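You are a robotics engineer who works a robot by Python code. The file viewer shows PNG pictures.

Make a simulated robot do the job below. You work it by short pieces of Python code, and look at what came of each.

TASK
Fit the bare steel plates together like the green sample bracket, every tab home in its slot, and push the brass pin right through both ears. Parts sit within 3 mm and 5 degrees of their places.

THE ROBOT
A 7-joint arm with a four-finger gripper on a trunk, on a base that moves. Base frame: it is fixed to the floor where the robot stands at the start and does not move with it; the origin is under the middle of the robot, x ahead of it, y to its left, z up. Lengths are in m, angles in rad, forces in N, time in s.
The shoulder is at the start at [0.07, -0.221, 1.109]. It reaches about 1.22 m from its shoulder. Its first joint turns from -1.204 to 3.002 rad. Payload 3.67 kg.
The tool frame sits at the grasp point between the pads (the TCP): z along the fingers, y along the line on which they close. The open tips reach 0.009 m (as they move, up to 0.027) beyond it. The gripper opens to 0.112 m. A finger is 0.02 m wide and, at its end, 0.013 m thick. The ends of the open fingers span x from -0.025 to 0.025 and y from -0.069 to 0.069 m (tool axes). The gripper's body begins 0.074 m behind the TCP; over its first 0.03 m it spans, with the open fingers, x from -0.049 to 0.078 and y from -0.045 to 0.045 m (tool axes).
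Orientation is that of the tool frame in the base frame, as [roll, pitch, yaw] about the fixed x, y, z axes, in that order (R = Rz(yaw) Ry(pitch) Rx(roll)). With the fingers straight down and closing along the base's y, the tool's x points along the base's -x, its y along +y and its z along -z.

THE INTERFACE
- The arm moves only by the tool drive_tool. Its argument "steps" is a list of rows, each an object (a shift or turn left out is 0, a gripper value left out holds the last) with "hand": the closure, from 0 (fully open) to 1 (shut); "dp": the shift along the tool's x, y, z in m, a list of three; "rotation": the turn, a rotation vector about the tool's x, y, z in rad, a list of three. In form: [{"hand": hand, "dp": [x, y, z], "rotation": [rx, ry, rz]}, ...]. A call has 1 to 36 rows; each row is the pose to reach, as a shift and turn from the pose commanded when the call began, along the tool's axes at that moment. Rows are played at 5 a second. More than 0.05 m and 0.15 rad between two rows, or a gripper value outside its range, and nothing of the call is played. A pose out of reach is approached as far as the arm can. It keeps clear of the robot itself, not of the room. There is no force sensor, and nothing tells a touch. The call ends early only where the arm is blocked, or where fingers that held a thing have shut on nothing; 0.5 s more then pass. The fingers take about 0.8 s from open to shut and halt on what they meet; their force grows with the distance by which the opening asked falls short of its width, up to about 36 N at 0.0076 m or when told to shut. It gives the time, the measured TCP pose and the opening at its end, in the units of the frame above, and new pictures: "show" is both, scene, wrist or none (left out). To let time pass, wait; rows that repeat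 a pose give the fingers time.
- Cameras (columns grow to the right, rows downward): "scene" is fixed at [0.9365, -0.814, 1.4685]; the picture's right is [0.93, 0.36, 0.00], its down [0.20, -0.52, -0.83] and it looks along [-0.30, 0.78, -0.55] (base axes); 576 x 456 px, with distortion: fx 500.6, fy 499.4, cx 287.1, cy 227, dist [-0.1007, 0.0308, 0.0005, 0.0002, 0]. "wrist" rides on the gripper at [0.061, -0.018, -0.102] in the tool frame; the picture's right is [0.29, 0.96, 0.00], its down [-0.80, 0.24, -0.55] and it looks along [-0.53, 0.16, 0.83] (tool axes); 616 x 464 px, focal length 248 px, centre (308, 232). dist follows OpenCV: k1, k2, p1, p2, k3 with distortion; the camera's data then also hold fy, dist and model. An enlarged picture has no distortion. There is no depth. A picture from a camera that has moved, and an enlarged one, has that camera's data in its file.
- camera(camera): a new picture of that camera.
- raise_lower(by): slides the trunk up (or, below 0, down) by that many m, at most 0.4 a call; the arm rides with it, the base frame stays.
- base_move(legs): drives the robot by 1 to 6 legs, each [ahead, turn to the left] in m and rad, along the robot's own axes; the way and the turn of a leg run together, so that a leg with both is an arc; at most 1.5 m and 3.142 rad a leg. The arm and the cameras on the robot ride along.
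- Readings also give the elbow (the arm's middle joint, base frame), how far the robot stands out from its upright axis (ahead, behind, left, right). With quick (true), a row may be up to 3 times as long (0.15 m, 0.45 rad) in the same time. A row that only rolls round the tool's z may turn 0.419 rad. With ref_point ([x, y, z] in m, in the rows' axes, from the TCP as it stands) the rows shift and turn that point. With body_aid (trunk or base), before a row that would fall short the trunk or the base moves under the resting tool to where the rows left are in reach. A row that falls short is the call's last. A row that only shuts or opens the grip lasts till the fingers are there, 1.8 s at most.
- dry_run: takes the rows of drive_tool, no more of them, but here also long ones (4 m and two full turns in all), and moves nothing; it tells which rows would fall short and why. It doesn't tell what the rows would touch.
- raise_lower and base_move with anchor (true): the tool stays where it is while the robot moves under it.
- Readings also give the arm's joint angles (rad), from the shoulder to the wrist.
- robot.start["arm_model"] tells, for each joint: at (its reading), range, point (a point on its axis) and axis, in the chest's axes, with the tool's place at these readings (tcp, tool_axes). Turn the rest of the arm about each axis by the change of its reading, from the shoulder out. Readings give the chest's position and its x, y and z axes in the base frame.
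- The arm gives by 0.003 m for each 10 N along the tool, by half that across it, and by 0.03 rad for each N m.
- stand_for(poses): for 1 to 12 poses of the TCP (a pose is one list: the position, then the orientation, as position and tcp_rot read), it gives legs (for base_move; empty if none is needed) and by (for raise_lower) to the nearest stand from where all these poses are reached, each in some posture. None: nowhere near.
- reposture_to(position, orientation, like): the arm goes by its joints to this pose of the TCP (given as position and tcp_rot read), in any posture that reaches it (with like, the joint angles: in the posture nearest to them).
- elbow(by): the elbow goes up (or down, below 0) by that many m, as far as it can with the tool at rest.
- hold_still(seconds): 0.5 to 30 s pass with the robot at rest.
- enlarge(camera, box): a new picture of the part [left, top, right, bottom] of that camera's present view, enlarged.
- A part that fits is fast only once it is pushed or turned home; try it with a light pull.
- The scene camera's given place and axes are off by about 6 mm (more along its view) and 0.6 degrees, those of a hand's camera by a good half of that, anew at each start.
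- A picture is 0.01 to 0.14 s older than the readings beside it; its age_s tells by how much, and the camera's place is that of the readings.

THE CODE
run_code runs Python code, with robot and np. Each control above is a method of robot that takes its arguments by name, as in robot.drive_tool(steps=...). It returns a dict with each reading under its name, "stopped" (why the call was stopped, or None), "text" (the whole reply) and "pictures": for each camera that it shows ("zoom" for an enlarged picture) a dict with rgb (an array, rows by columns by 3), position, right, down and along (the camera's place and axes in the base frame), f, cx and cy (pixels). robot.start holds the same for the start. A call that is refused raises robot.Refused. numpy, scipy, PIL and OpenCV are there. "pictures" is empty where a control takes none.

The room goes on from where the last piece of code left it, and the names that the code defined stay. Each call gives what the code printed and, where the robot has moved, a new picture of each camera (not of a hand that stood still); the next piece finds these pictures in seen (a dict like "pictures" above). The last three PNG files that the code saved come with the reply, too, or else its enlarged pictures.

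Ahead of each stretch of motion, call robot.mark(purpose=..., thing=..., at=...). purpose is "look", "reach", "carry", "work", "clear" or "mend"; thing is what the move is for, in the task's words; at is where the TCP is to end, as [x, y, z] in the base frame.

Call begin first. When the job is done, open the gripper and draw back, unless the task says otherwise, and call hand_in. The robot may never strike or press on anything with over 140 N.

Request:
begin()

```text
The code runs in /workdir/runs/start0.
t: 0.0
position: [0.5739, -0.4587, 1.1685]
tcp_rot: [-3.141, 0.001, 3.141]
gripper_width: 0.1121
joint angles: [2.96, 0.038, -0.466, 1.946, 0.056, -1.016, -0.494]
elbow: [0.1958, -0.2572, 1.6149]
trunk travel left (down, up): [-0.557, 0.283]
robot x, y, heading: [-0.0014, -0.0003, 0.002]
stands out: [0.64, 0.28, 0.3, 0.537]
chest position: [-0.0001, 0.0002, 1.1087]
chest axes: [[1.0, 0.0, -0.0001], [0.0, 1.0, 0.0004], [0.0001, -0.0004, 1.0]]
at 0 s; pictures: scene, wrist
```

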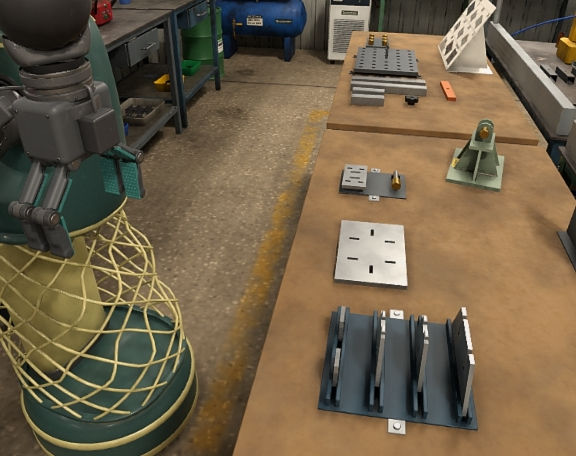

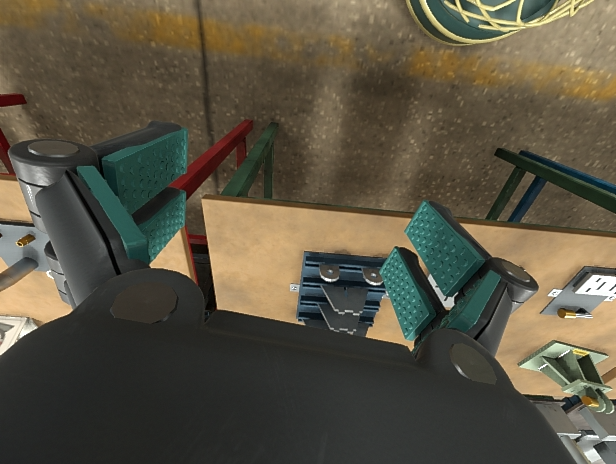

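```python
print(robot.start.keys())
for k,v in robot.start.items():
    if k not in ('pictures',): print(k, v)
for c,p in robot.start['pictures'].items():
    print(c,{k:v for k,v in p.items() if k!='rgb'})
from PIL import Image
import cv2
def zoom(cam,box,name=None):
    r=robot.enlarge(camera=cam,box=box)
    p=r['pictures']['zoom']
    if name: Image.fromarray(p['rgb']).save(name)
    return p
zs=zoom('scene',[430,110,520,200],'a.png')
zr=zoom('scene',[310,290,490,440],'b.png')
zb=zoom('scene',[320,155,420,295],'c.png')
print({k:v for k,v in zs.items() if k!='rgb'}, zs['rgb'].shape)
```

```text
dict_keys(['stopped', 'text', 't', 'position', 'tcp_rot', 'gripper_width', 'joint angles', 'elbow', 'trunk travel left (down, up)', 'robot x, y, heading', 'stands out', 'chest position', 'chest axes', 'pictures', 'arm_model'])
stopped None
text t: 0.0
position: [0.5739, -0.4587, 1.1685]
tcp_rot: [-3.141, 0.001, 3.141]
gripper_width: 0.1121
joint angles: [2.96, 0.038, -0.466, 1.946, 0.056, -1.016, -0.494]
elbow: [0.1958, -0.2572, 1.6149]
trunk travel left (down, up): [-0.557, 0.283]
robot x, y, heading: [-0.0014, -0.0003, 0.002]
stands out: [0.64, 0.28, 0.3, 0.537]
chest position: [-0.0001, 0.0002, 1.1087]
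chest axes: [[1.0, 0.0, -0.0001], [0.0, 1.0, 0.0004], [0.0001, -0.0004, 1.0]]
t 0.0
position [0.5739, -0.4587, 1.1685]
tcp_rot [-3.141, 0.001, 3.141]
gripper_width 0.1121
joint angles [2.96, 0.038, -0.466, 1.946, 0.056, -1.016, -0.494]
elbow [0.1958, -0.2572, 1.6149]
trunk travel left (down, up) [-0.557, 0.283]
robot x, y, heading [-0.0014, -0.0003, 0.002]
stands out [0.64, 0.28, 0.3, 0.537]
chest position [-0.0001, 0.0002, 1.1087]
chest axes [[1.0, 0.0, -0.0001], [0.0, 1.0, 0.0004], [0.0001, -0.0004, 1.0]]
arm_model {'at': [2.96008, 0.03752, -0.46548, 1.94657, 0.05655, -1.01665, -0.4941], 'range': [[-1.15192, 2.96706], [-0.40143, 2.56563], [-2.56563, 2.56563], [0.03491, 2.51327], [-2.86234, 2.86234], [-2.00713, 2.00713], [-3.00197, 3.00197]], 'point': [[0.0699, -0.1358, 0.0001], [0.0699, -0.2211, 0.0002], [0.098, -0.2269, 0.1535], [0.1957, -0.2568, 0.5048], [0.3285, -0.3261, 0.455], [0.5729, -0.4578, 0.2833], [0.5729, -0.4578, 0.2283]], 'axis': [[0.0, -1.0, 0.0004], [0.9836, -0.0001, -0.1805], [0.1803, -0.0372, 0.9829], [0.4475, 0.893, -0.0483], [0.7486, -0.4036, -0.526], [-0.4744, -0.8803, 0.0003], [0.0001, -0.0004, -1.0]], 'slides': [False, False, False, False, False, False, False], 'tcp': [0.5729, -0.4579, 0.0618], 'tool_axes': [[-1.0, 0.0001, -0.0001], [0.0001, 1.0, -0.0004], [0.0001, -0.0004, -1.0]]}
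scene {'position': array([ 0.9365, -0.814 ,  1.4685]), 'right': array([0.9348, 0.3551, 0.    ]), 'down': array([ 0.1965, -0.5173, -0.833 ]), 'along': array([-0.2958,  0.7787, -0.5533]), 'f': 500.6, 'cx': 287.1, 'cy': 227.0, 'fy': 499.4, 'dist': array([-0.1007,  0.0308,  0.0005,  0.0002,  0.    ]), 'model': 'radial', 'age_s': 0.025}
wrist {'position': array([ 0.5111, -0.4771,  1.2713]), 'right': array([-0.2884,  0.9575,  0.0012]), 'down': array([0.7974, 0.2396, 0.5538]), 'along': array([ 0.53  ,  0.1608, -0.8326]), 'f': 248.5, 'cx': 308.0, 'cy': 232.0, 'age_s': 0.047}
{'position': array([ 0.9365, -0.814 ,  1.4685]), 'right': array([0.9348, 0.3551, 0.    ]), 'down': array([ 0.1965, -0.5173, -0.833 ]), 'along': array([-0.2958,  0.7787, -0.5533]), 'f': 2440.8, 'cx': -646.4, 'cy': 587.5, 'age_s': 0.025} (454, 576, 3)
at 0 s; pictures: a.png, b.png, c.png
```

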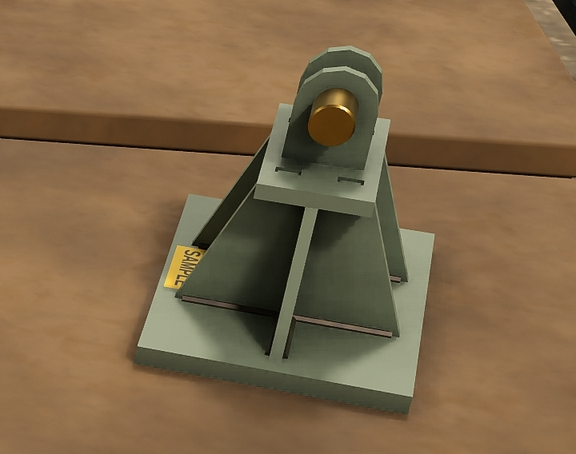

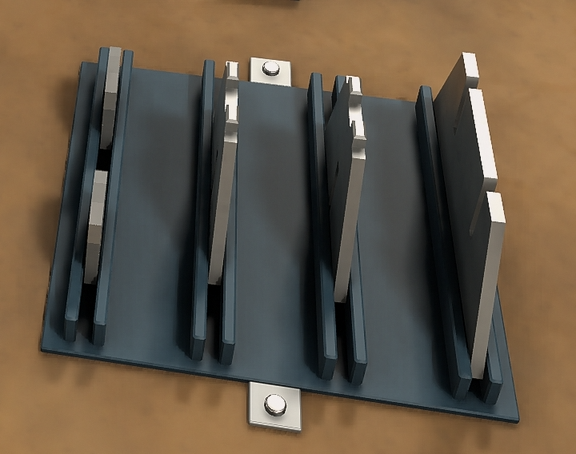

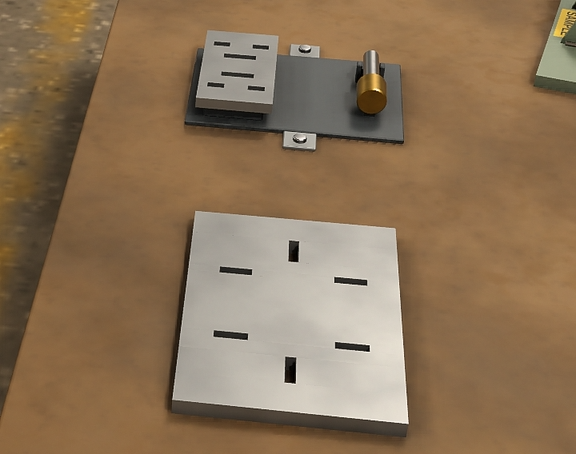

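```python
z1=zoom('scene',[335,158,410,205],'a.png')
z2=zoom('wrist',[280,240,410,345],'b.png')
z3=zoom('wrist',[510,320,616,425],'c.png')
```

```text
at 0 s; pictures: a.png, b.png, c.png
```

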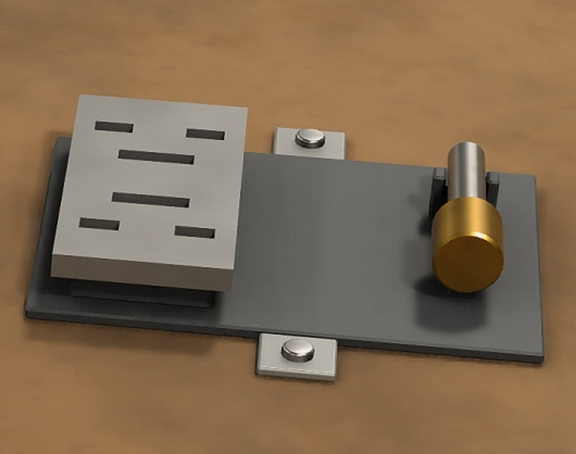

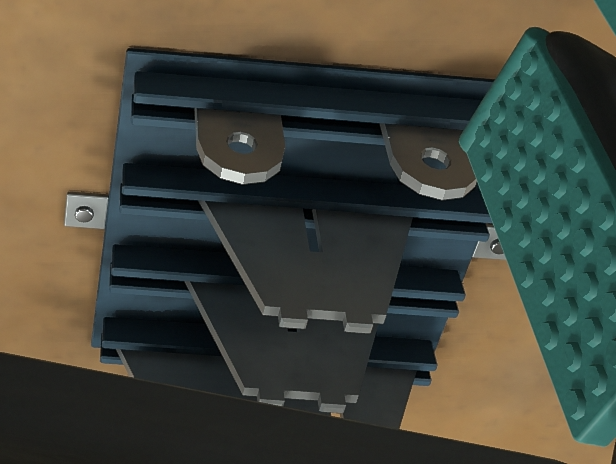

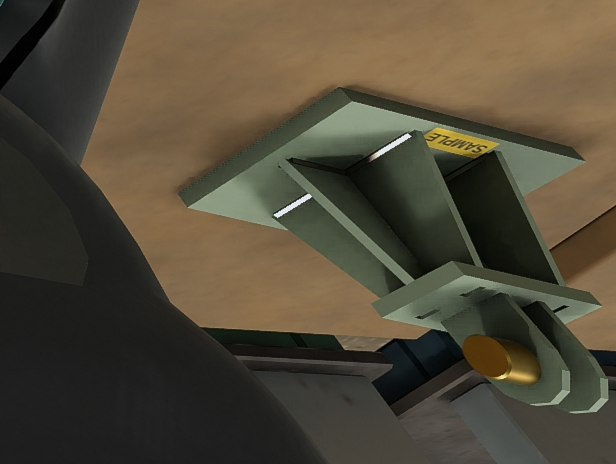

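```python
import pickle, os
from scipy.spatial.transform import Rotation as Rot
np.set_printoptions(precision=4,suppress=True,linewidth=150)
def ray(p,u,v):
    d=np.array(p['along'])+np.array(p['right'])*(u-p['cx'])/p['f']+np.array(p['down'])*(v-p['cy'])/p.get('fy',p['f'])
    return np.array(p['position']), d/np.linalg.norm(d)
def onz(p,u,v,z):
    o,d=ray(p,u,v); return o+d*(z-o[2])/d[2]
def tri(obs):
    A=np.zeros((3,3));b=np.zeros(3)
    rs=[ray(*o) for o in obs]
    for o,d in rs:
        M=np.eye(3)-np.outer(d,d);A+=M;b+=M@o
    X=np.linalg.solve(A,b)
    return X,[np.linalg.norm(np.cross(X-o,d)) for o,d in rs]
def proj(p,X):
    X=np.array(X,float)-np.array(p['position'])
    z=X@np.array(p['along'])
    return np.stack([p['cx']+p['f']*(X@np.array(p['right']))/z, p['cy']+p['f']*(X@np.array(p['down']))/z],-1)
print(tri([(zr,275,404),(z2,84,214)]))
print(tri([(zr,41,348),(z2,128,49)]))
print(tri([(zs,137,346),(z3,188,207)]))
print(tri([(zs,189,194),(z3,585,160)]),tri([(zs,137,346),(z3,351,100)]),tri([(zs,412,396),(z3,188,207)]))
s1=zoom('scene',[312,298,402,375],'a.png')
s2=zoom('scene',[395,298,490,375],'b.png')
s3=zoom('scene',[325,215,420,292],'c.png')
```

```text
(array([ 0.9303, -0.3809,  0.867 ]), [np.float64(0.0036845772869934456), np.float64(0.00368457728699358)])
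(array([ 0.819 , -0.3897,  0.8663]), [np.float64(0.003321150346444517), np.float64(0.003321150346444706)])
(array([0.921 , 0.1575, 0.975 ]), [np.float64(0.007933459434286642), np.float64(0.007933459434286692)])
(array([0.9264, 0.5589, 0.8781]), [np.float64(0.0051574948681609376), np.float64(0.005157494868161309)]) (array([0.9178, 0.3587, 0.8776]), [np.float64(0.0052848049700104874), np.float64(0.005284804970010657)]) (array([1.0499, 0.3547, 0.877 ]), [np.float64(0.0050438186665953694), np.float64(0.0050438186665949765)])
at 0 s; pictures: a.png, b.png, c.png
```

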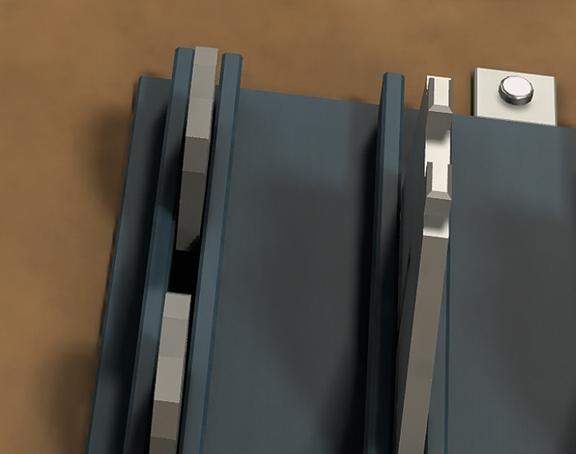

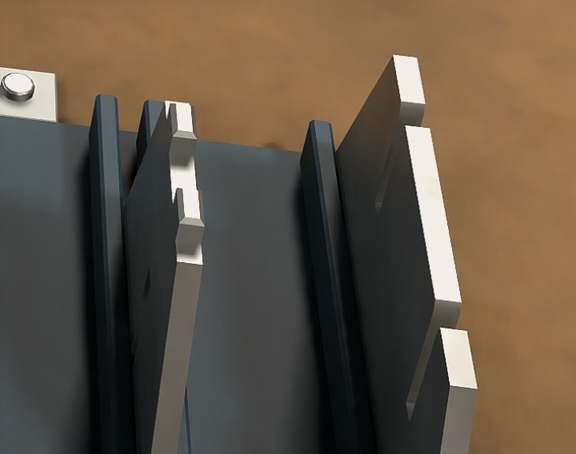

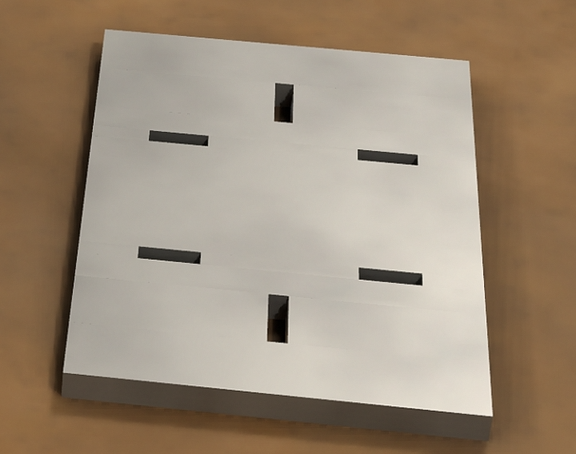

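```python
zb_=0.875
C=[onz(s3,*q,zb_) for q in [(105,29.5),(469,61),(493,415),(63.5,373)]]
print(np.array(C)); 
for i in range(4): d=C[(i+1)%4]-C[i]; print(np.linalg.norm(d), np.degrees(np.arctan2(d[1],d[0])))
ctr=np.mean(C,0);print('ctr',ctr)
ex=(C[1]-C[0]+C[2]-C[3]);ex/=np.linalg.norm(ex);ey=np.cross([0,0,1],ex)
sl={'n':[(275.5,83),(294,84.5),(293,123),(274,121.5)],'s':[(269,294.5),(289,296),(288,343),(267,341.5)],
'nw':[(150,130),(208.5,135),(208,146),(149,141)],'ne':[(358,149),(417,154.5),(418,165.5),(358,160)],
'sw':[(139,247),(200.5,252),(200,264),(138,258.5)],'se':[(359,267.5),(421.5,273),(422.5,285.5),(359,279.5)]}
for k,v in sl.items():
    P=np.array([onz(s3,*q,zb_) for q in v])-ctr
    print(k,np.round(np.c_[P@ex,P@ey]*1000,1).tolist())
print('rack',[onz(zr,*q,0.864) for q in [(41,348),(519,417),(81,62)]])
print('tray',[onz(z1,*q,0.864) for q in [(25,312),(543,356),(535,175),(57,138)]])
print('top',[onz(z1,*q,0.90) for q in [(80,95),(247,108),(233,269),(53,255)]])
print('ear1',tri([(s1,174,333),(z2,243,178)]))
print('ear2',tri([(s1,203,77),(z2,445,193)]))
print('tabs',tri([(s1,440,178),(z2,294,325)]),tri([(s1,440,92),(z2,358,330)]))
print('tabs',tri([(s2,188,204),(z2,270,402)]),tri([(s2,181,117),(z2,332,408)]))
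print('sample',[onz(zs,*q,0.875) for q in [(137,346),(412,396),(435,234),(189,194)]])
```

```text
[[ 0.7212  0.0898  0.875 ]
 [ 0.8525  0.1167  0.875 ]
 [ 0.8942 -0.0818  0.875 ]
 [ 0.7633 -0.1096  0.875 ]]
0.13401416951960934 11.58940675526707
0.20288227949280935 -78.14283959984408
0.1338192018456524 -167.99966196461185
0.20384304543801496 101.91166764524506
ctr [0.8078 0.0038 0.875 ]
n [[-3.4, 75.6], [3.3, 75.6], [3.3, 50.6], [-3.4, 50.5]]
s [[-3.1, -50.9], [3.4, -50.7], [3.4, -75.5], [-3.3, -75.8]]
nw [[-46.9, 38.2], [-26.2, 38.3], [-26.2, 31.5], [-46.9, 31.3]]
ne [[26.2, 37.9], [46.6, 37.8], [46.8, 31.0], [26.1, 31.1]]
sw [[-46.9, -31.7], [-26.3, -31.2], [-26.2, -37.9], [-46.8, -38.1]]
se [[26.2, -31.5], [46.7, -31.3], [46.9, -38.1], [26.1, -38.1]]
rack [array([ 0.8196, -0.3843,  0.864 ]), array([ 1.0389, -0.341 ,  0.864 ]), array([ 0.7805, -0.1847,  0.864 ])]
tray [array([0.6758, 0.224 , 0.864 ]), array([0.836, 0.255, 0.864]), array([0.8128, 0.3772, 0.864 ]), array([0.6525, 0.3459, 0.864 ])]
top [array([0.6682, 0.31  , 0.9   ]), array([0.7226, 0.3203, 0.9   ]), array([0.7438, 0.2107, 0.9   ]), array([0.6896, 0.1997, 0.9   ])]
ear1 (array([ 0.8295, -0.3339,  0.9235]), [np.float64(0.00252693880341528), np.float64(0.002526938803415288)])
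ear2 (array([ 0.8122, -0.2449,  0.9241]), [np.float64(0.002898429845211114), np.float64(0.0028984298452110688)])
tabs (array([ 0.8829, -0.292 ,  0.9537]), [np.float64(0.004295395341882399), np.float64(0.004295395341882448)]) (array([ 0.8769, -0.2635,  0.9547]), [np.float64(0.004552149922890817), np.float64(0.004552149922891066)])
tabs (array([ 0.9416, -0.2809,  0.9525]), [np.float64(0.005169625054331209), np.float64(0.005169625054331318)]) (array([ 0.9359, -0.2516,  0.9535]), [np.float64(0.004990081065010161), np.float64(0.004990081065010139)])
sample [array([0.9173, 0.3756, 0.875 ]), array([1.051 , 0.3698, 0.875 ]), array([1.0598, 0.5728, 0.875 ]), array([0.9258, 0.5793, 0.875 ])]
at 0 s; pictures: none, as the robot has not moved
```

```python
import time
t0=time.time()
g1=zoom('scene',[0,110,170,265],'a.png')
print(time.time()-t0)
g2=zoom('wrist',[40,110,240,290],'b.png')
g3=zoom('wrist',[360,190,560,350],'c.png')
r=robot.camera(camera='wrist'); print(r['text']); print({k:v for k,v in r['pictures']['wrist'].items() if k!='rgb'})
print({k:v for k,v in g3.items() if k!='rgb'})
print(r.keys())
```

```text
1.2104434967041016
taken
{'position': array([ 0.5111, -0.4771,  1.2713]), 'right': array([-0.2884,  0.9575,  0.0012]), 'down': array([0.7974, 0.2396, 0.5538]), 'along': array([ 0.53  ,  0.1608, -0.8326]), 'f': 248.5, 'cx': 308.0, 'cy': 232.0, 'age_s': 0.047}
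{'position': array([ 0.5111, -0.4771,  1.2713]), 'right': array([-0.2884,  0.9575,  0.0012]), 'down': array([0.7974, 0.2396, 0.5538]), 'along': array([ 0.53  ,  0.1608, -0.8326]), 'f': 720.7, 'cx': -132.8, 'cy': 121.8, 'age_s': 0.047}
dict_keys(['stopped', 'text', 'taken', 'pictures'])
at 0 s; pictures: a.png, b.png, c.png
```

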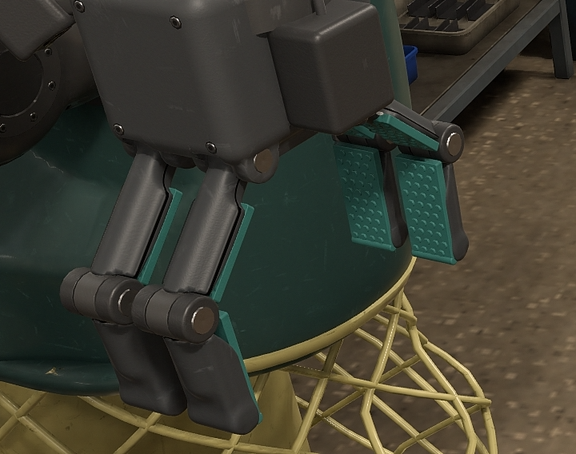

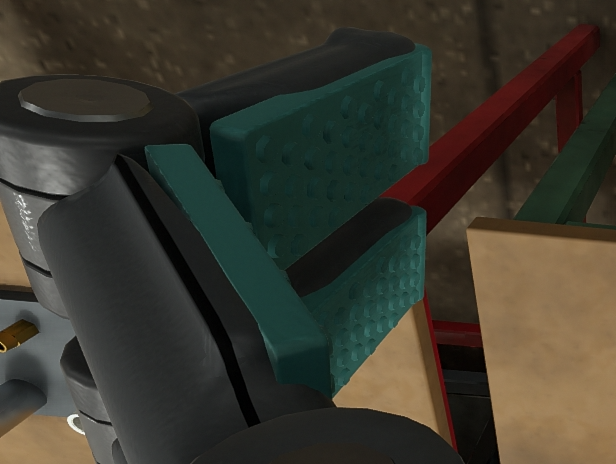

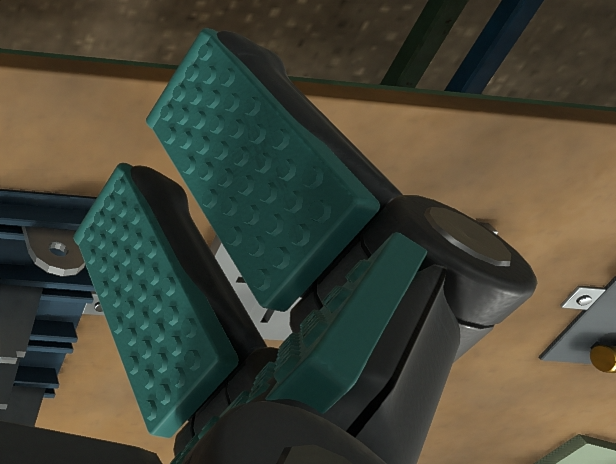

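```python
lib = r'''
import numpy as np, cv2, pickle
from PIL import Image, ImageDraw
from scipy.spatial.transform import Rotation as Rot
SZ={'scene':(576,456),'wrist':(616,464)}
F0={'scene':500.0,'wrist':248.5}
def mosaic(robot,cam,box,mag=6):
    W,H=SZ[cam]; tw,th=int(W/mag)+1,int(H/mag)+1
    l,t,r,b=box; l=max(0,l);t=max(0,t);r=min(W,r);b=min(H,b)
    nx=max(1,int(np.ceil((r-l-6)/(tw-6)))); ny=max(1,int(np.ceil((b-t-6)/(th-6))))
    xs=np.linspace(l,r-tw,nx) if nx>1 else [min(max(0,(l+r-tw)/2),W-tw)]
    ys=np.linspace(t,b-th,ny) if ny>1 else [min(max(0,(t+b-th)/2),H-th)]
    tiles=[]
    for y in ys:
        for x in xs:
            x=int(round(x));y=int(round(y))
            tiles.append(robot.enlarge(camera=cam,box=[x,y,x+tw,y+th])['pictures']['zoom'])
    f=F0[cam]*mag
    ext=np.array([[(0-p['cx'])/p['f'],(0-p['cy'])/p['f'],(p['rgb'].shape[1]-p['cx'])/p['f'],(p['rgb'].shape[0]-p['cy'])/p['f']] for p in tiles])*f
    x0,y0=np.floor(ext[:,:2].min(0)); x1,y1=np.ceil(ext[:,2:].max(0))
    w,h=int(x1-x0),int(y1-y0)
    acc=np.zeros((h,w,3),np.float32); ws=np.zeros((h,w),np.float32)
    for p in tiles:
        s=f/p['f']
        M=np.array([[s,0,(0.5-p['cx'])*s-x0-0.5],[0,s,(0.5-p['cy'])*s-y0-0.5]])
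        hh,ww=p['rgb'].shape[:2]
        wt=np.minimum(np.minimum(np.arange(hh),np.arange(hh)[::-1])[:,None],np.minimum(np.arange(ww),np.arange(ww)[::-1])[None,:]).astype(np.float32)
        wt=np.clip(wt-1,0,30)
        im=cv2.warpAffine(p['rgb'].astype(np.float32),M,(w,h),flags=cv2.INTER_CUBIC,borderMode=cv2.BORDER_REPLICATE)
        wv=cv2.warpAffine(wt,M,(w,h))
        acc+=im*wv[...,None]; ws+=wv
    rgb=np.clip(acc/np.maximum(ws,1e-6)[...,None],0,255).astype(np.uint8)
    p=tiles[0]
    return dict(rgb=rgb,position=np.array(p['position']),right=np.array(p['right']),down=np.array(p['down']),along=np.array(p['along']),f=f,cx=-x0,cy=-y0,cam=cam,mask=ws>0)
def crop(p,box,name,scale=None,segs=None,pts=None,gamma=1.0,grid=True,maxw=1000):
    l,t,r,b=[int(round(x)) for x in box]
    H,W=p['rgb'].shape[:2]; l=max(l,0);t=max(t,0);r=min(r,W);b=min(b,H)
    a=p['rgb'][t:b,l:r]
    if gamma!=1: a=(255*(a/255.)**gamma).astype(np.uint8)
    if scale is None: scale=min(maxw/(r-l),maxw/(b-t))
    im=cv2.resize(a,None,fx=scale,fy=scale,interpolation=cv2.INTER_CUBIC if scale>1 else cv2.INTER_AREA).copy()
    T=lambda q:(int(round(((q[0]-l)*scale-0.5)*16)),int(round(((q[1]-t)*scale-0.5)*16)))
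    if segs is not None:
        for s in segs:
            if np.abs(np.array(s[:2])).max()<1e5: cv2.line(im,T(s[0]),T(s[1]),s[2] if len(s)>2 else (255,0,0),1,cv2.LINE_AA,4)
    if pts is not None:
        for q in pts: cv2.circle(im,T(q),20,(0,255,0),-1,cv2.LINE_AA,4)
    if grid:
        st=[s for s in (10,20,50,100,200,500) if s*scale>=60][0]
        for x in range((l//st+1)*st,r,st):
            X=int((x-l)*scale); cv2.line(im,(X,0),(X,8),(255,255,0),1); cv2.putText(im,str(x),(X-14,20),0,0.4,(255,255,0),1)
        for y in range((t//st+1)*st,b,st):
            Y=int((y-t)*scale); cv2.line(im,(0,Y),(8,Y),(255,255,0),1); cv2.putText(im,str(y),(10,Y+4),0,0.4,(255,255,0),1)
    Image.fromarray(im).save(name)
    print(name,'origin',(l,t),'scale',round(scale,4))
'''
open('lib.py','w').write(lib); exec(lib)
V={}
V['s0']=mosaic(robot,'scene',[305,110,520,445])
V['w0']=mosaic(robot,'wrist',[280,240,616,430])
V['w0']['tcp']=np.array(robot.start['position']);V['w0']['rpy']=np.array(robot.start['tcp_rot'])
for k in V: print(k,V[k]['rgb'].shape)
crop(V['s0'],[0,0,9999,9999],'a.png',maxw=1200);crop(V['w0'],[0,0,9999,9999],'b.png',maxw=1400)
```

```text
s0 (2084, 1358, 3)
w0 (1140, 2018, 3)
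a.png origin (0, 0) scale 0.5758
b.png origin (0, 0) scale 0.6938
at 0 s; pictures: a.png, b.png
```

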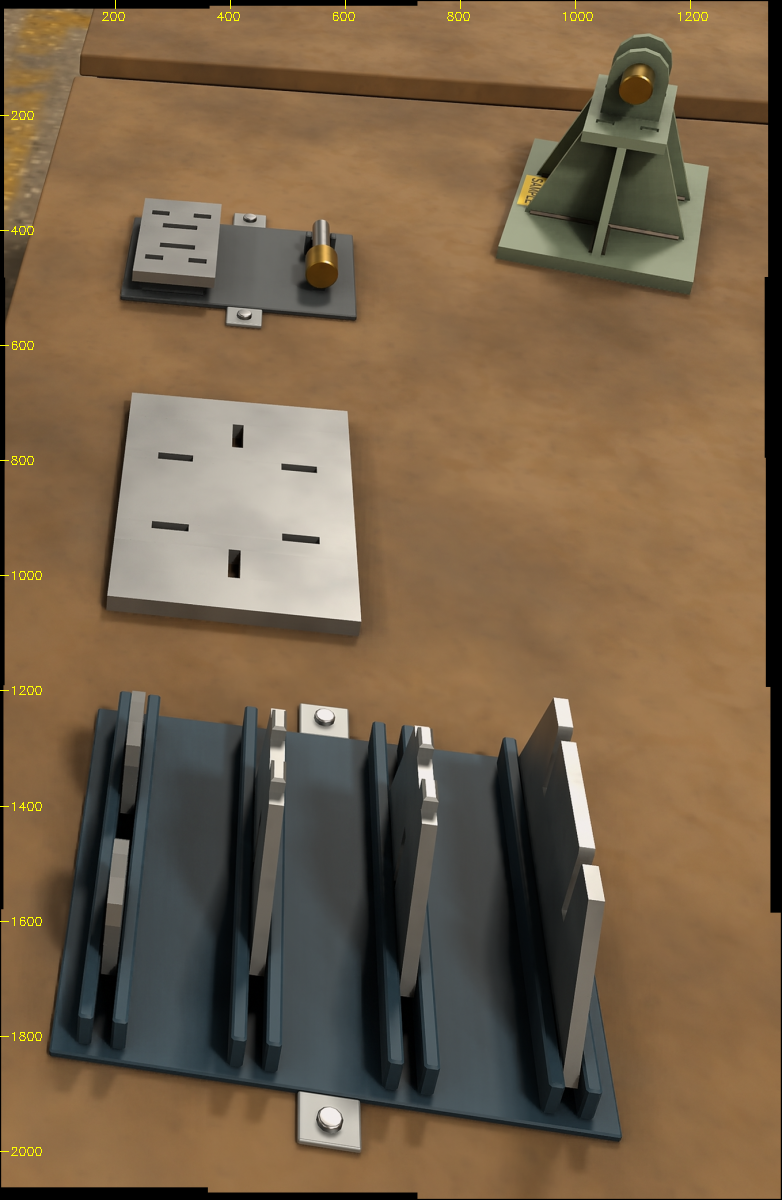

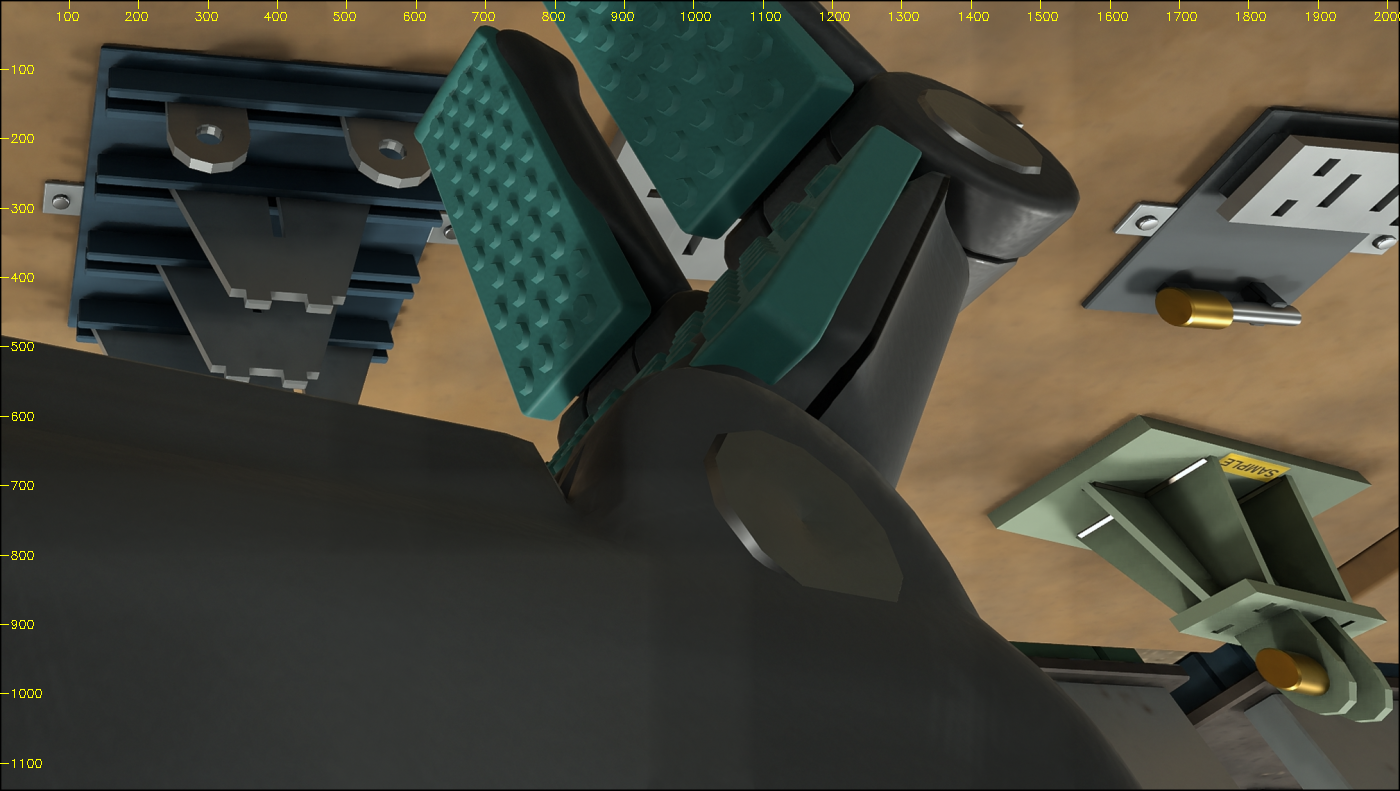

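```python
lib2=r'''
def Rdown(yaw_deg):
    a=np.radians(yaw_deg); x=np.array([np.cos(a),np.sin(a),0]); z=np.array([0,0,-1.]); return np.c_[x,np.cross(z,x),z]
def rows_from(poses,p0,R0):
    out=[]
    for p,R,h in poses:
        d=dict(dp=[float(v) for v in R0.T@(np.array(p)-p0)],rotation=[float(v) for v in Rot.from_matrix(R0.T@R).as_rotvec()])
        if h is not None: d['hand']=float(h)
        out.append(d)
    return out
def path(way,p0,R0,h0,step=0.04,astep=0.13,blend=0.03,ease=True):
    # way: list of (p,R,h); corners are rounded, ends eased
    P=[np.array(p0,float)]+[np.array(w[0],float) for w in way]; Rs=[R0]+[w[1] for w in way]; Hs=[h0]
    for w in way: Hs.append(Hs[-1] if w[2] is None else w[2])
    n=len(way); dense=[]
    def at(i,t):
        rv=Rot.from_matrix(Rs[i].T@Rs[i+1]).as_rotvec()
        return [P[i]+(P[i+1]-P[i])*t,Rs[i]@Rot.from_rotvec(rv*t).as_matrix(),Hs[i]+(Hs[i+1]-Hs[i])*t]
    L=[max(np.linalg.norm(P[i+1]-P[i]),1e-9) for i in range(n)]
    B=[0]+[min(blend,0.45*L[i],0.45*L[i+1]) for i in range(n-1)]+[0]
    for i in range(n):
        t0,t1=B[i]/L[i],1-B[i+1]/L[i]
        for t in np.linspace(t0,t1,300): dense.append(at(i,t))
        if i<n-1:
            a=at(i,t1);b=at(i+1,B[i+1]/L[i+1]); rv=Rot.from_matrix(a[1].T@b[1]).as_rotvec()
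            for t in np.linspace(0,1,150)[1:-1]:
                dense.append([(1-t)**2*a[0]+2*t*(1-t)*P[i+1]+t*t*b[0],a[1]@Rot.from_rotvec(rv*t).as_matrix(),a[2]+(b[2]-a[2])*t])
    c=[0]
    for a,b in zip(dense[:-1],dense[1:]):
        c.append(c[-1]+max(np.linalg.norm(a[0]-b[0])/step,np.linalg.norm(Rot.from_matrix(a[1].T@b[1]).as_rotvec())/astep,1e-9))
    c=np.array(c); T=c[-1]
    if ease and T>1.5:
        N=int(np.ceil(T+1.4)); w=np.ones(N); w[0]=0.55; w[-1]=0.35
        if N>3: w[-2]=0.75
    else:
        N=max(1,int(np.ceil(T))); w=np.ones(N)
    s=np.cumsum(w)/w.sum()*T
    out=[dense[min(len(dense)-1,int(np.searchsorted(c,x)))] for x in s]; out[-1]=dense[-1]
    return out
'''
open('lib2.py','w').write(lib2); exec(lib2)
CMD=dict(p=np.array(robot.start['position']),R=Rot.from_euler('xyz',robot.start['tcp_rot']).as_matrix(),h=0.0)
LOG=[]
def play(poses,show='wrist',**kw):
    r=robot.drive_tool(steps=rows_from(poses,CMD['p'],CMD['R']),show=show,**kw)
    CMD['p'],CMD['R']=np.array(poses[-1][0]),poses[-1][1]
    for q in poses:
        if q[2] is not None: CMD['h']=q[2]
    Rm=Rot.from_euler('xyz',r['tcp_rot']).as_matrix()
    print('rows',len(poses),'t',r['t'],'stopped',r['stopped'],'pos',r['position'],'w',r['gripper_width'],'err mm',(np.array(r['position'])-CMD['p'])*1000,'rot err mrad',Rot.from_matrix(Rm@CMD['R'].T).as_rotvec()*1000)
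    LOG.append(dict(r=r,p=CMD['p'].copy(),R=CMD['R'].copy(),h=CMD['h']))
    return r
def go(way,**kw): return play(path(way,CMD['p'],CMD['R'],CMD['h'],**kw))
for q in [(405,56),(411,102),(418,127),(448,300),(453,329),(463,387)]: print(onz(s2,*q,0.947))
for nm,p,yaws in [('spine',[1.0,-0.255,0.945],[101.5,281.5]),('base',[0.808,0.004,0.95],[101.8,191.8,281.8]),('top',[0.705,0.26,0.91],[101,281]),('pin',[0.8,0.26,0.92],[101,281])]:
    for y in yaws:
        r=robot.dry_run(steps=rows_from([(np.array(p)+[0,0,0.15],Rdown(y),0.),(p,Rdown(y),0.)],CMD['p'],CMD['R']))
        print(nm,y,r['text'])
```

```text
[ 0.9897 -0.1923  0.947 ]
[ 0.9925 -0.21    0.947 ]
[ 0.9949 -0.2189  0.947 ]
[ 1.006  -0.2778  0.947 ]
[ 1.0077 -0.2869  0.947 ]
[ 1.0111 -0.3046  0.947 ]
spine 101.5 every row is in reach
spine 281.5 every row is in reach
base 101.8 every row is in reach
base 191.8 every row is in reach
base 281.8 every row is in reach
top 101 every row is in reach
top 281 every row is in reach
pin 101 every row is in reach
pin 281 every row is in reach
at 0 s; pictures: scene, wrist
```

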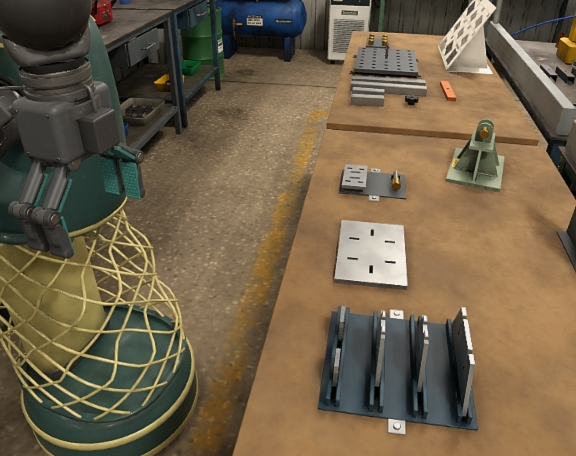

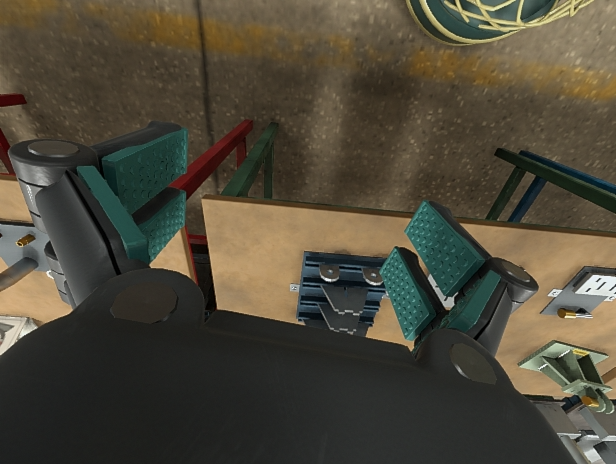

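```python
w=robot.start['pictures']['wrist']
Rt=Rot.from_euler('xyz',robot.start['tcp_rot']).as_matrix()
Rc_nom=Rt.T@np.c_[w['right'],w['down'],w['along']]; tc_nom=Rt.T@(w['position']-np.array(robot.start['position']))
print(Rc_nom,tc_nom)
def fakecam(p,R):
    M=R@Rc_nom; return dict(position=np.array(p)+R@tc_nom,right=M[:,0],down=M[:,1],along=M[:,2],f=248.5,cx=308,cy=232,rgb=w['rgb'])
rack=[[0.8196,-0.3843,0.864],[1.0389,-0.341,0.864],[1.0,-0.141,0.864],[0.7805,-0.1847,0.864]]
sp=[[0.9897,-0.1923,0.947],[1.0111,-0.3046,0.947],[1.017,-0.335,0.875],[0.984,-0.162,0.875]]
for nm,(p,y) in zip('abc',[([0.85,-0.32,1.075],235),([0.88,-0.30,1.07],255),([0.85,-0.32,1.075],140)]):
    c=fakecam(p,Rdown(y));segs=[]
    for poly in (C,rack,sp):
        q=proj(c,poly); segs+=[(q[i],q[(i+1)%4]) for i in range(4)]
    crop(c,[0,0,616,464],nm+'.png',1,segs,grid=False)
```

```text
[[ 0.289  -0.7978 -0.5291]
 [ 0.9573  0.2397  0.1616]
 [-0.0021 -0.5531  0.833 ]] [ 0.0627 -0.0185 -0.1029]
a.png origin (0, 0) scale 1
b.png origin (0, 0) scale 1
c.png origin (0, 0) scale 1
at 0 s; pictures: a.png, b.png, c.png
```

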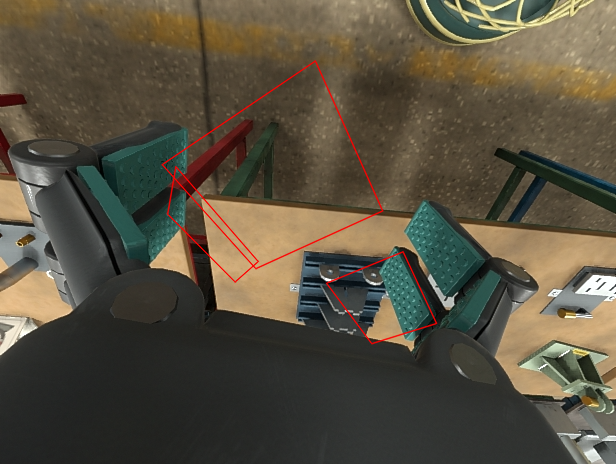

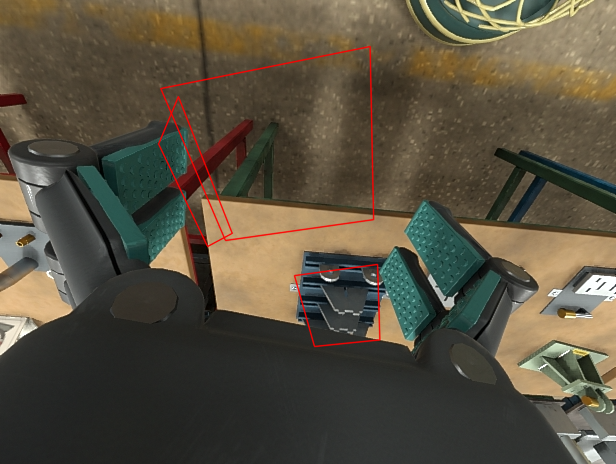

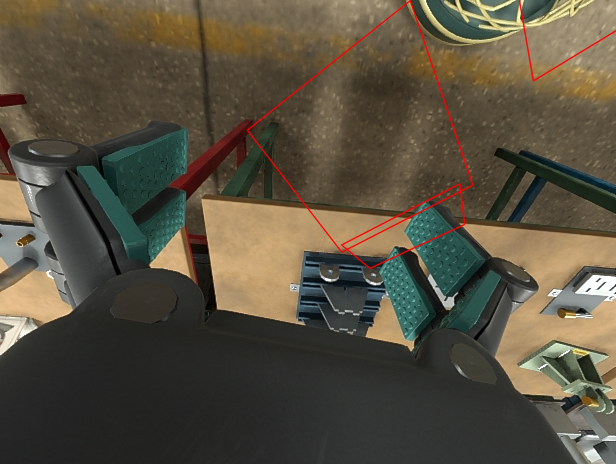

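```python
robot.mark(purpose='reach',thing='steel spine plate',at=[1.0,-0.248,0.945])
r=go([([0.888,-0.30,1.08],Rdown(238),0.0)],step=0.045)
print(r['text'])
def snap(name,cam,box,mag=6):
    V[name]=mosaic(robot,cam,box,mag); L=LOG[-1]
    V[name].update(tcp=np.array(L['r']['position']),rpy=np.array(L['r']['tcp_rot']),cp=L['p'],cR=L['R'],log=len(LOG)-1)
    return V[name]
snap('w1','wrist',[150,30,440,345])
crop(V['w1'],[0,0,9999,9999],'a.png',maxw=1300,gamma=0.75)
```

```text
rows 10 t 2.5 stopped None pos [0.8857, -0.2978, 1.0825] w 0.1121 err mm [-2.3  2.2  2.5] rot err mrad [-3.0715 -1.1347 -2.6957]
t: 2.5
position: [0.8857, -0.2978, 1.0825]
tcp_rot: [-3.139, -0.002, -2.132]
gripper_width: 0.1121
joint angles: [2.428, 0.12, 0.014, 1.295, -0.113, -1.133, -1.03]
elbow: [0.4371, -0.2861, 1.4742]
joints allow a turn about the tool's z of: [3.142, -2.443]
trunk travel left (down, up): [-0.557, 0.283]
robot x, y, heading: [-0.0014, -0.0003, 0.002]
stands out: [0.963, 0.28, 0.3, 0.382]
chest position: [-0.0002, 0.0005, 1.1084]
chest axes: [[1.0, -0.0001, 0.0], [0.0001, 1.0, 0.0001], [0.0, -0.0001, 1.0]]
a.png origin (0, 0) scale 0.6878
at 2 s; pictures: scene, wrist, a.png
```

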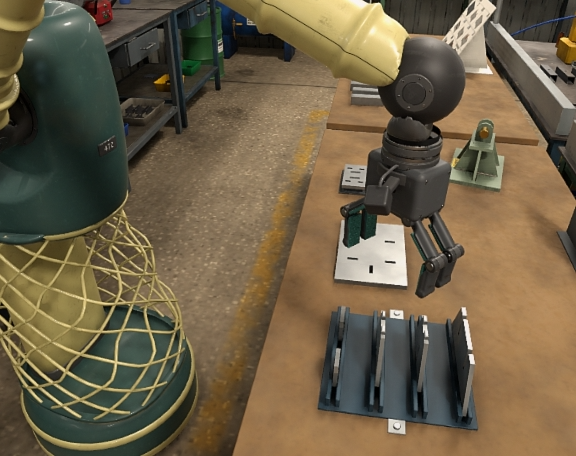

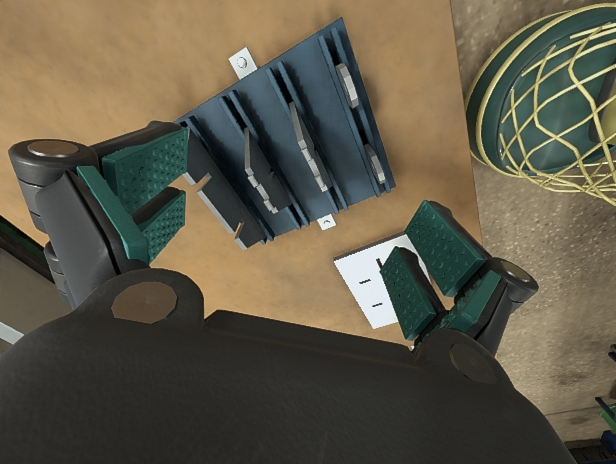

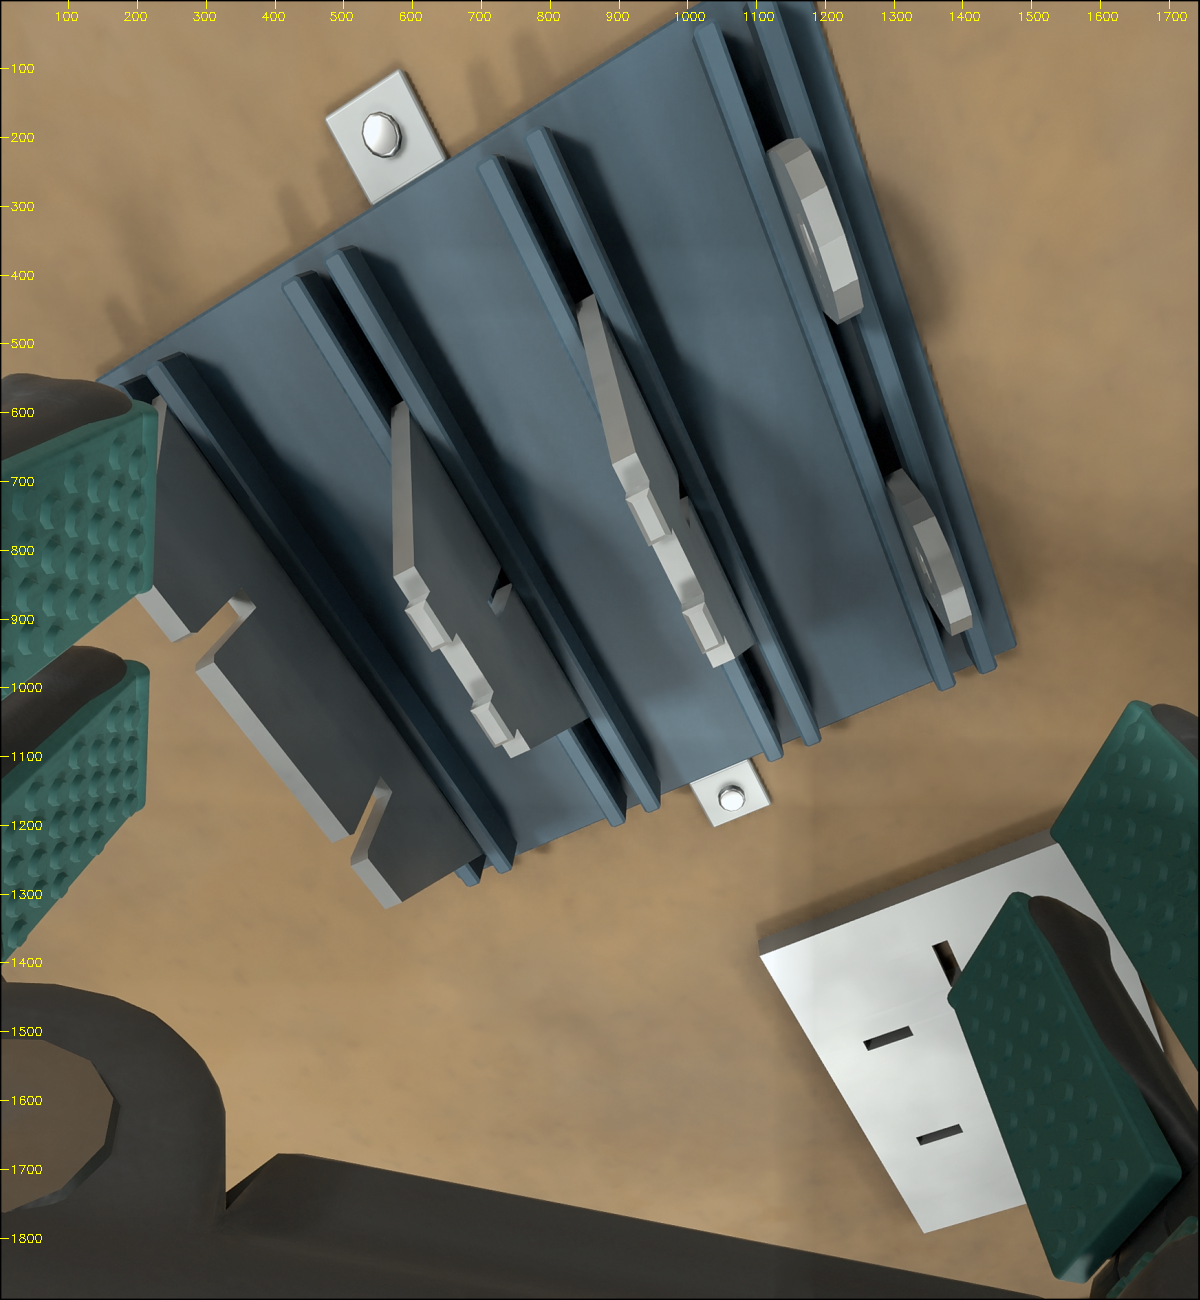

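```python
def camR(p):
    M=np.c_[p['right'],p['down'],p['along']]; u,s,vt=np.linalg.svd(M); return u@vt
AM=robot.start['arm_model']
def fk(r):
    q=np.array(r['joint angles'])-np.array(AM['at']); R=np.eye(3); t=np.zeros(3)
    for i in range(7):
        a=np.array(AM['axis'][i]);a=a/np.linalg.norm(a); Ri=Rot.from_rotvec(a*q[i]).as_matrix(); pt=np.array(AM['point'][i])
        t=t+R@(pt-Ri@pt); R=R@Ri
    Cx=np.array(r['chest axes']).T
    return np.array(r['chest position'])+Cx@(t+R@np.array(AM['tcp'])), Cx@R@np.array(AM['tool_axes']).T
for k,rr in (('w0',robot.start),('w1',LOG[0]['r'])):
    p=V[k]; Rt=Rot.from_euler('xyz',p['rpy']).as_matrix()
    print(k,p['position'],Rt.T@(p['position']-p['tcp']),Rot.from_matrix(Rt.T@camR(p)@Rc_nom.T).as_rotvec(),fk(rr)[0],p['tcp'])
print({k:v for k,v in LOG[0]['r']['pictures']['wrist'].items() if k!='rgb'})
print({k:v for k,v in seen['wrist'].items() if k!='rgb'})
print({k:v for k,v in robot.camera(camera='wrist')['pictures']['wrist'].items() if k!='rgb'})
snap('s1','scene',[330,145,475,305])
crop(V['s1'],[0,0,9999,9999],'a.png',maxw=1000,gamma=0.75)
```

```text
w0 [ 0.5111 -0.4771  1.2713] [ 0.0627 -0.0185 -0.1029] [-0.  0. -0.] [ 0.573  -0.4583  1.1704] [ 0.5739 -0.4587  1.1685]
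w1 [ 0.8687 -0.3593  1.1841] [ 0.0613 -0.0186 -0.1014] [ 0.0012 -0.0023  0.0019] [ 0.8851 -0.2965  1.0828] [ 0.8857 -0.2978  1.0825]
{'position': array([ 0.8687, -0.3593,  1.1841]), 'right': array([-0.9638,  0.2666, -0.0017]), 'down': array([0.2214, 0.8036, 0.5525]), 'along': array([ 0.1486,  0.5321, -0.8335]), 'f': 248.5, 'cx': 308.0, 'cy': 232.0, 'age_s': 0.037}
{'position': array([ 0.8687, -0.3593,  1.1841]), 'right': array([-0.9638,  0.2666, -0.0017]), 'down': array([0.2214, 0.8036, 0.5525]), 'along': array([ 0.1486,  0.5321, -0.8335]), 'f': 248.5, 'cx': 308.0, 'cy': 232.0, 'age_s': 0.037}
{'position': array([ 0.8687, -0.3593,  1.1841]), 'right': array([-0.9638,  0.2666, -0.0017]), 'down': array([0.2214, 0.8036, 0.5525]), 'along': array([ 0.1486,  0.5321, -0.8335]), 'f': 248.5, 'cx': 308.0, 'cy': 232.0, 'age_s': 0.037}
a.png origin (0, 0) scale 1.0215
at 2 s; pictures: a.png
```

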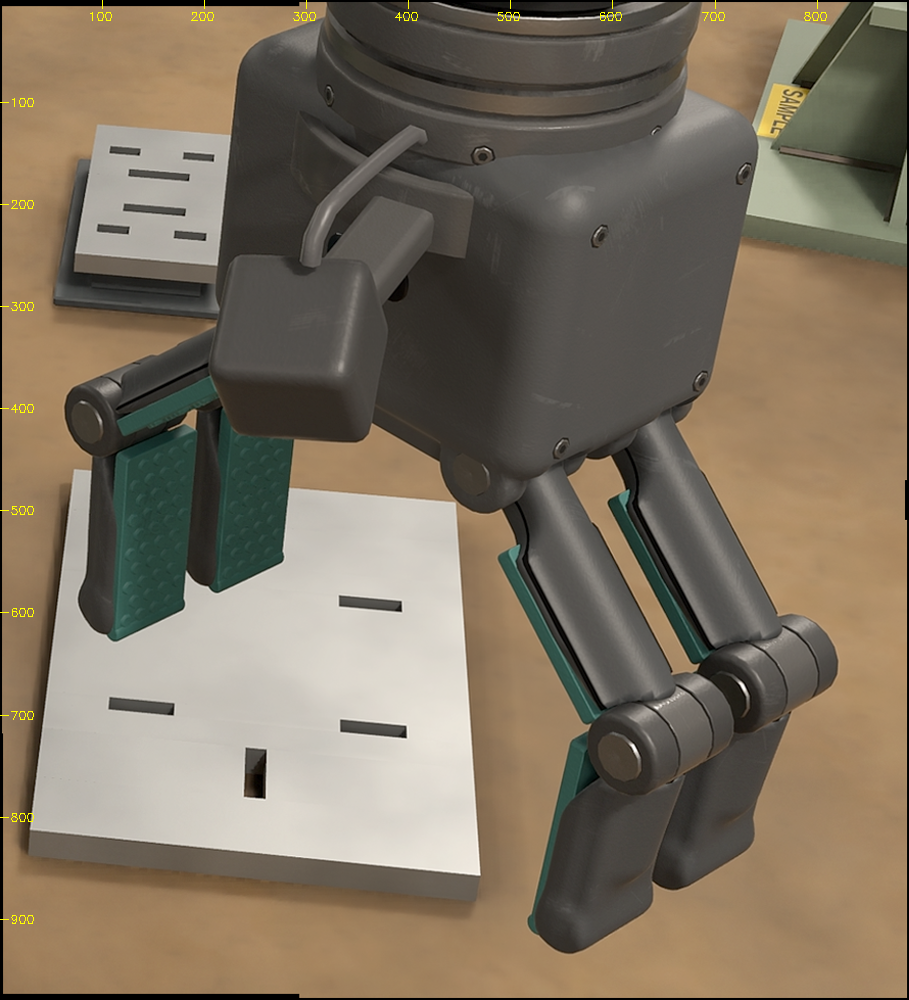

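```python
crop(V['w1'],[150,540,900,1350],'a.png',maxw=1100,gamma=0.7)
crop(V['w0'],[130,100,660,600],'b.png',maxw=1100,gamma=0.6)
crop(V['w1'],[800,170,1480,1020],'c.png',maxw=1100,gamma=0.8)
```

```text
a.png origin (150, 540) scale 1.358
b.png origin (130, 100) scale 2.0755
c.png origin (800, 170) scale 1.2941
at 2 s; pictures: a.png, b.png, c.png
```

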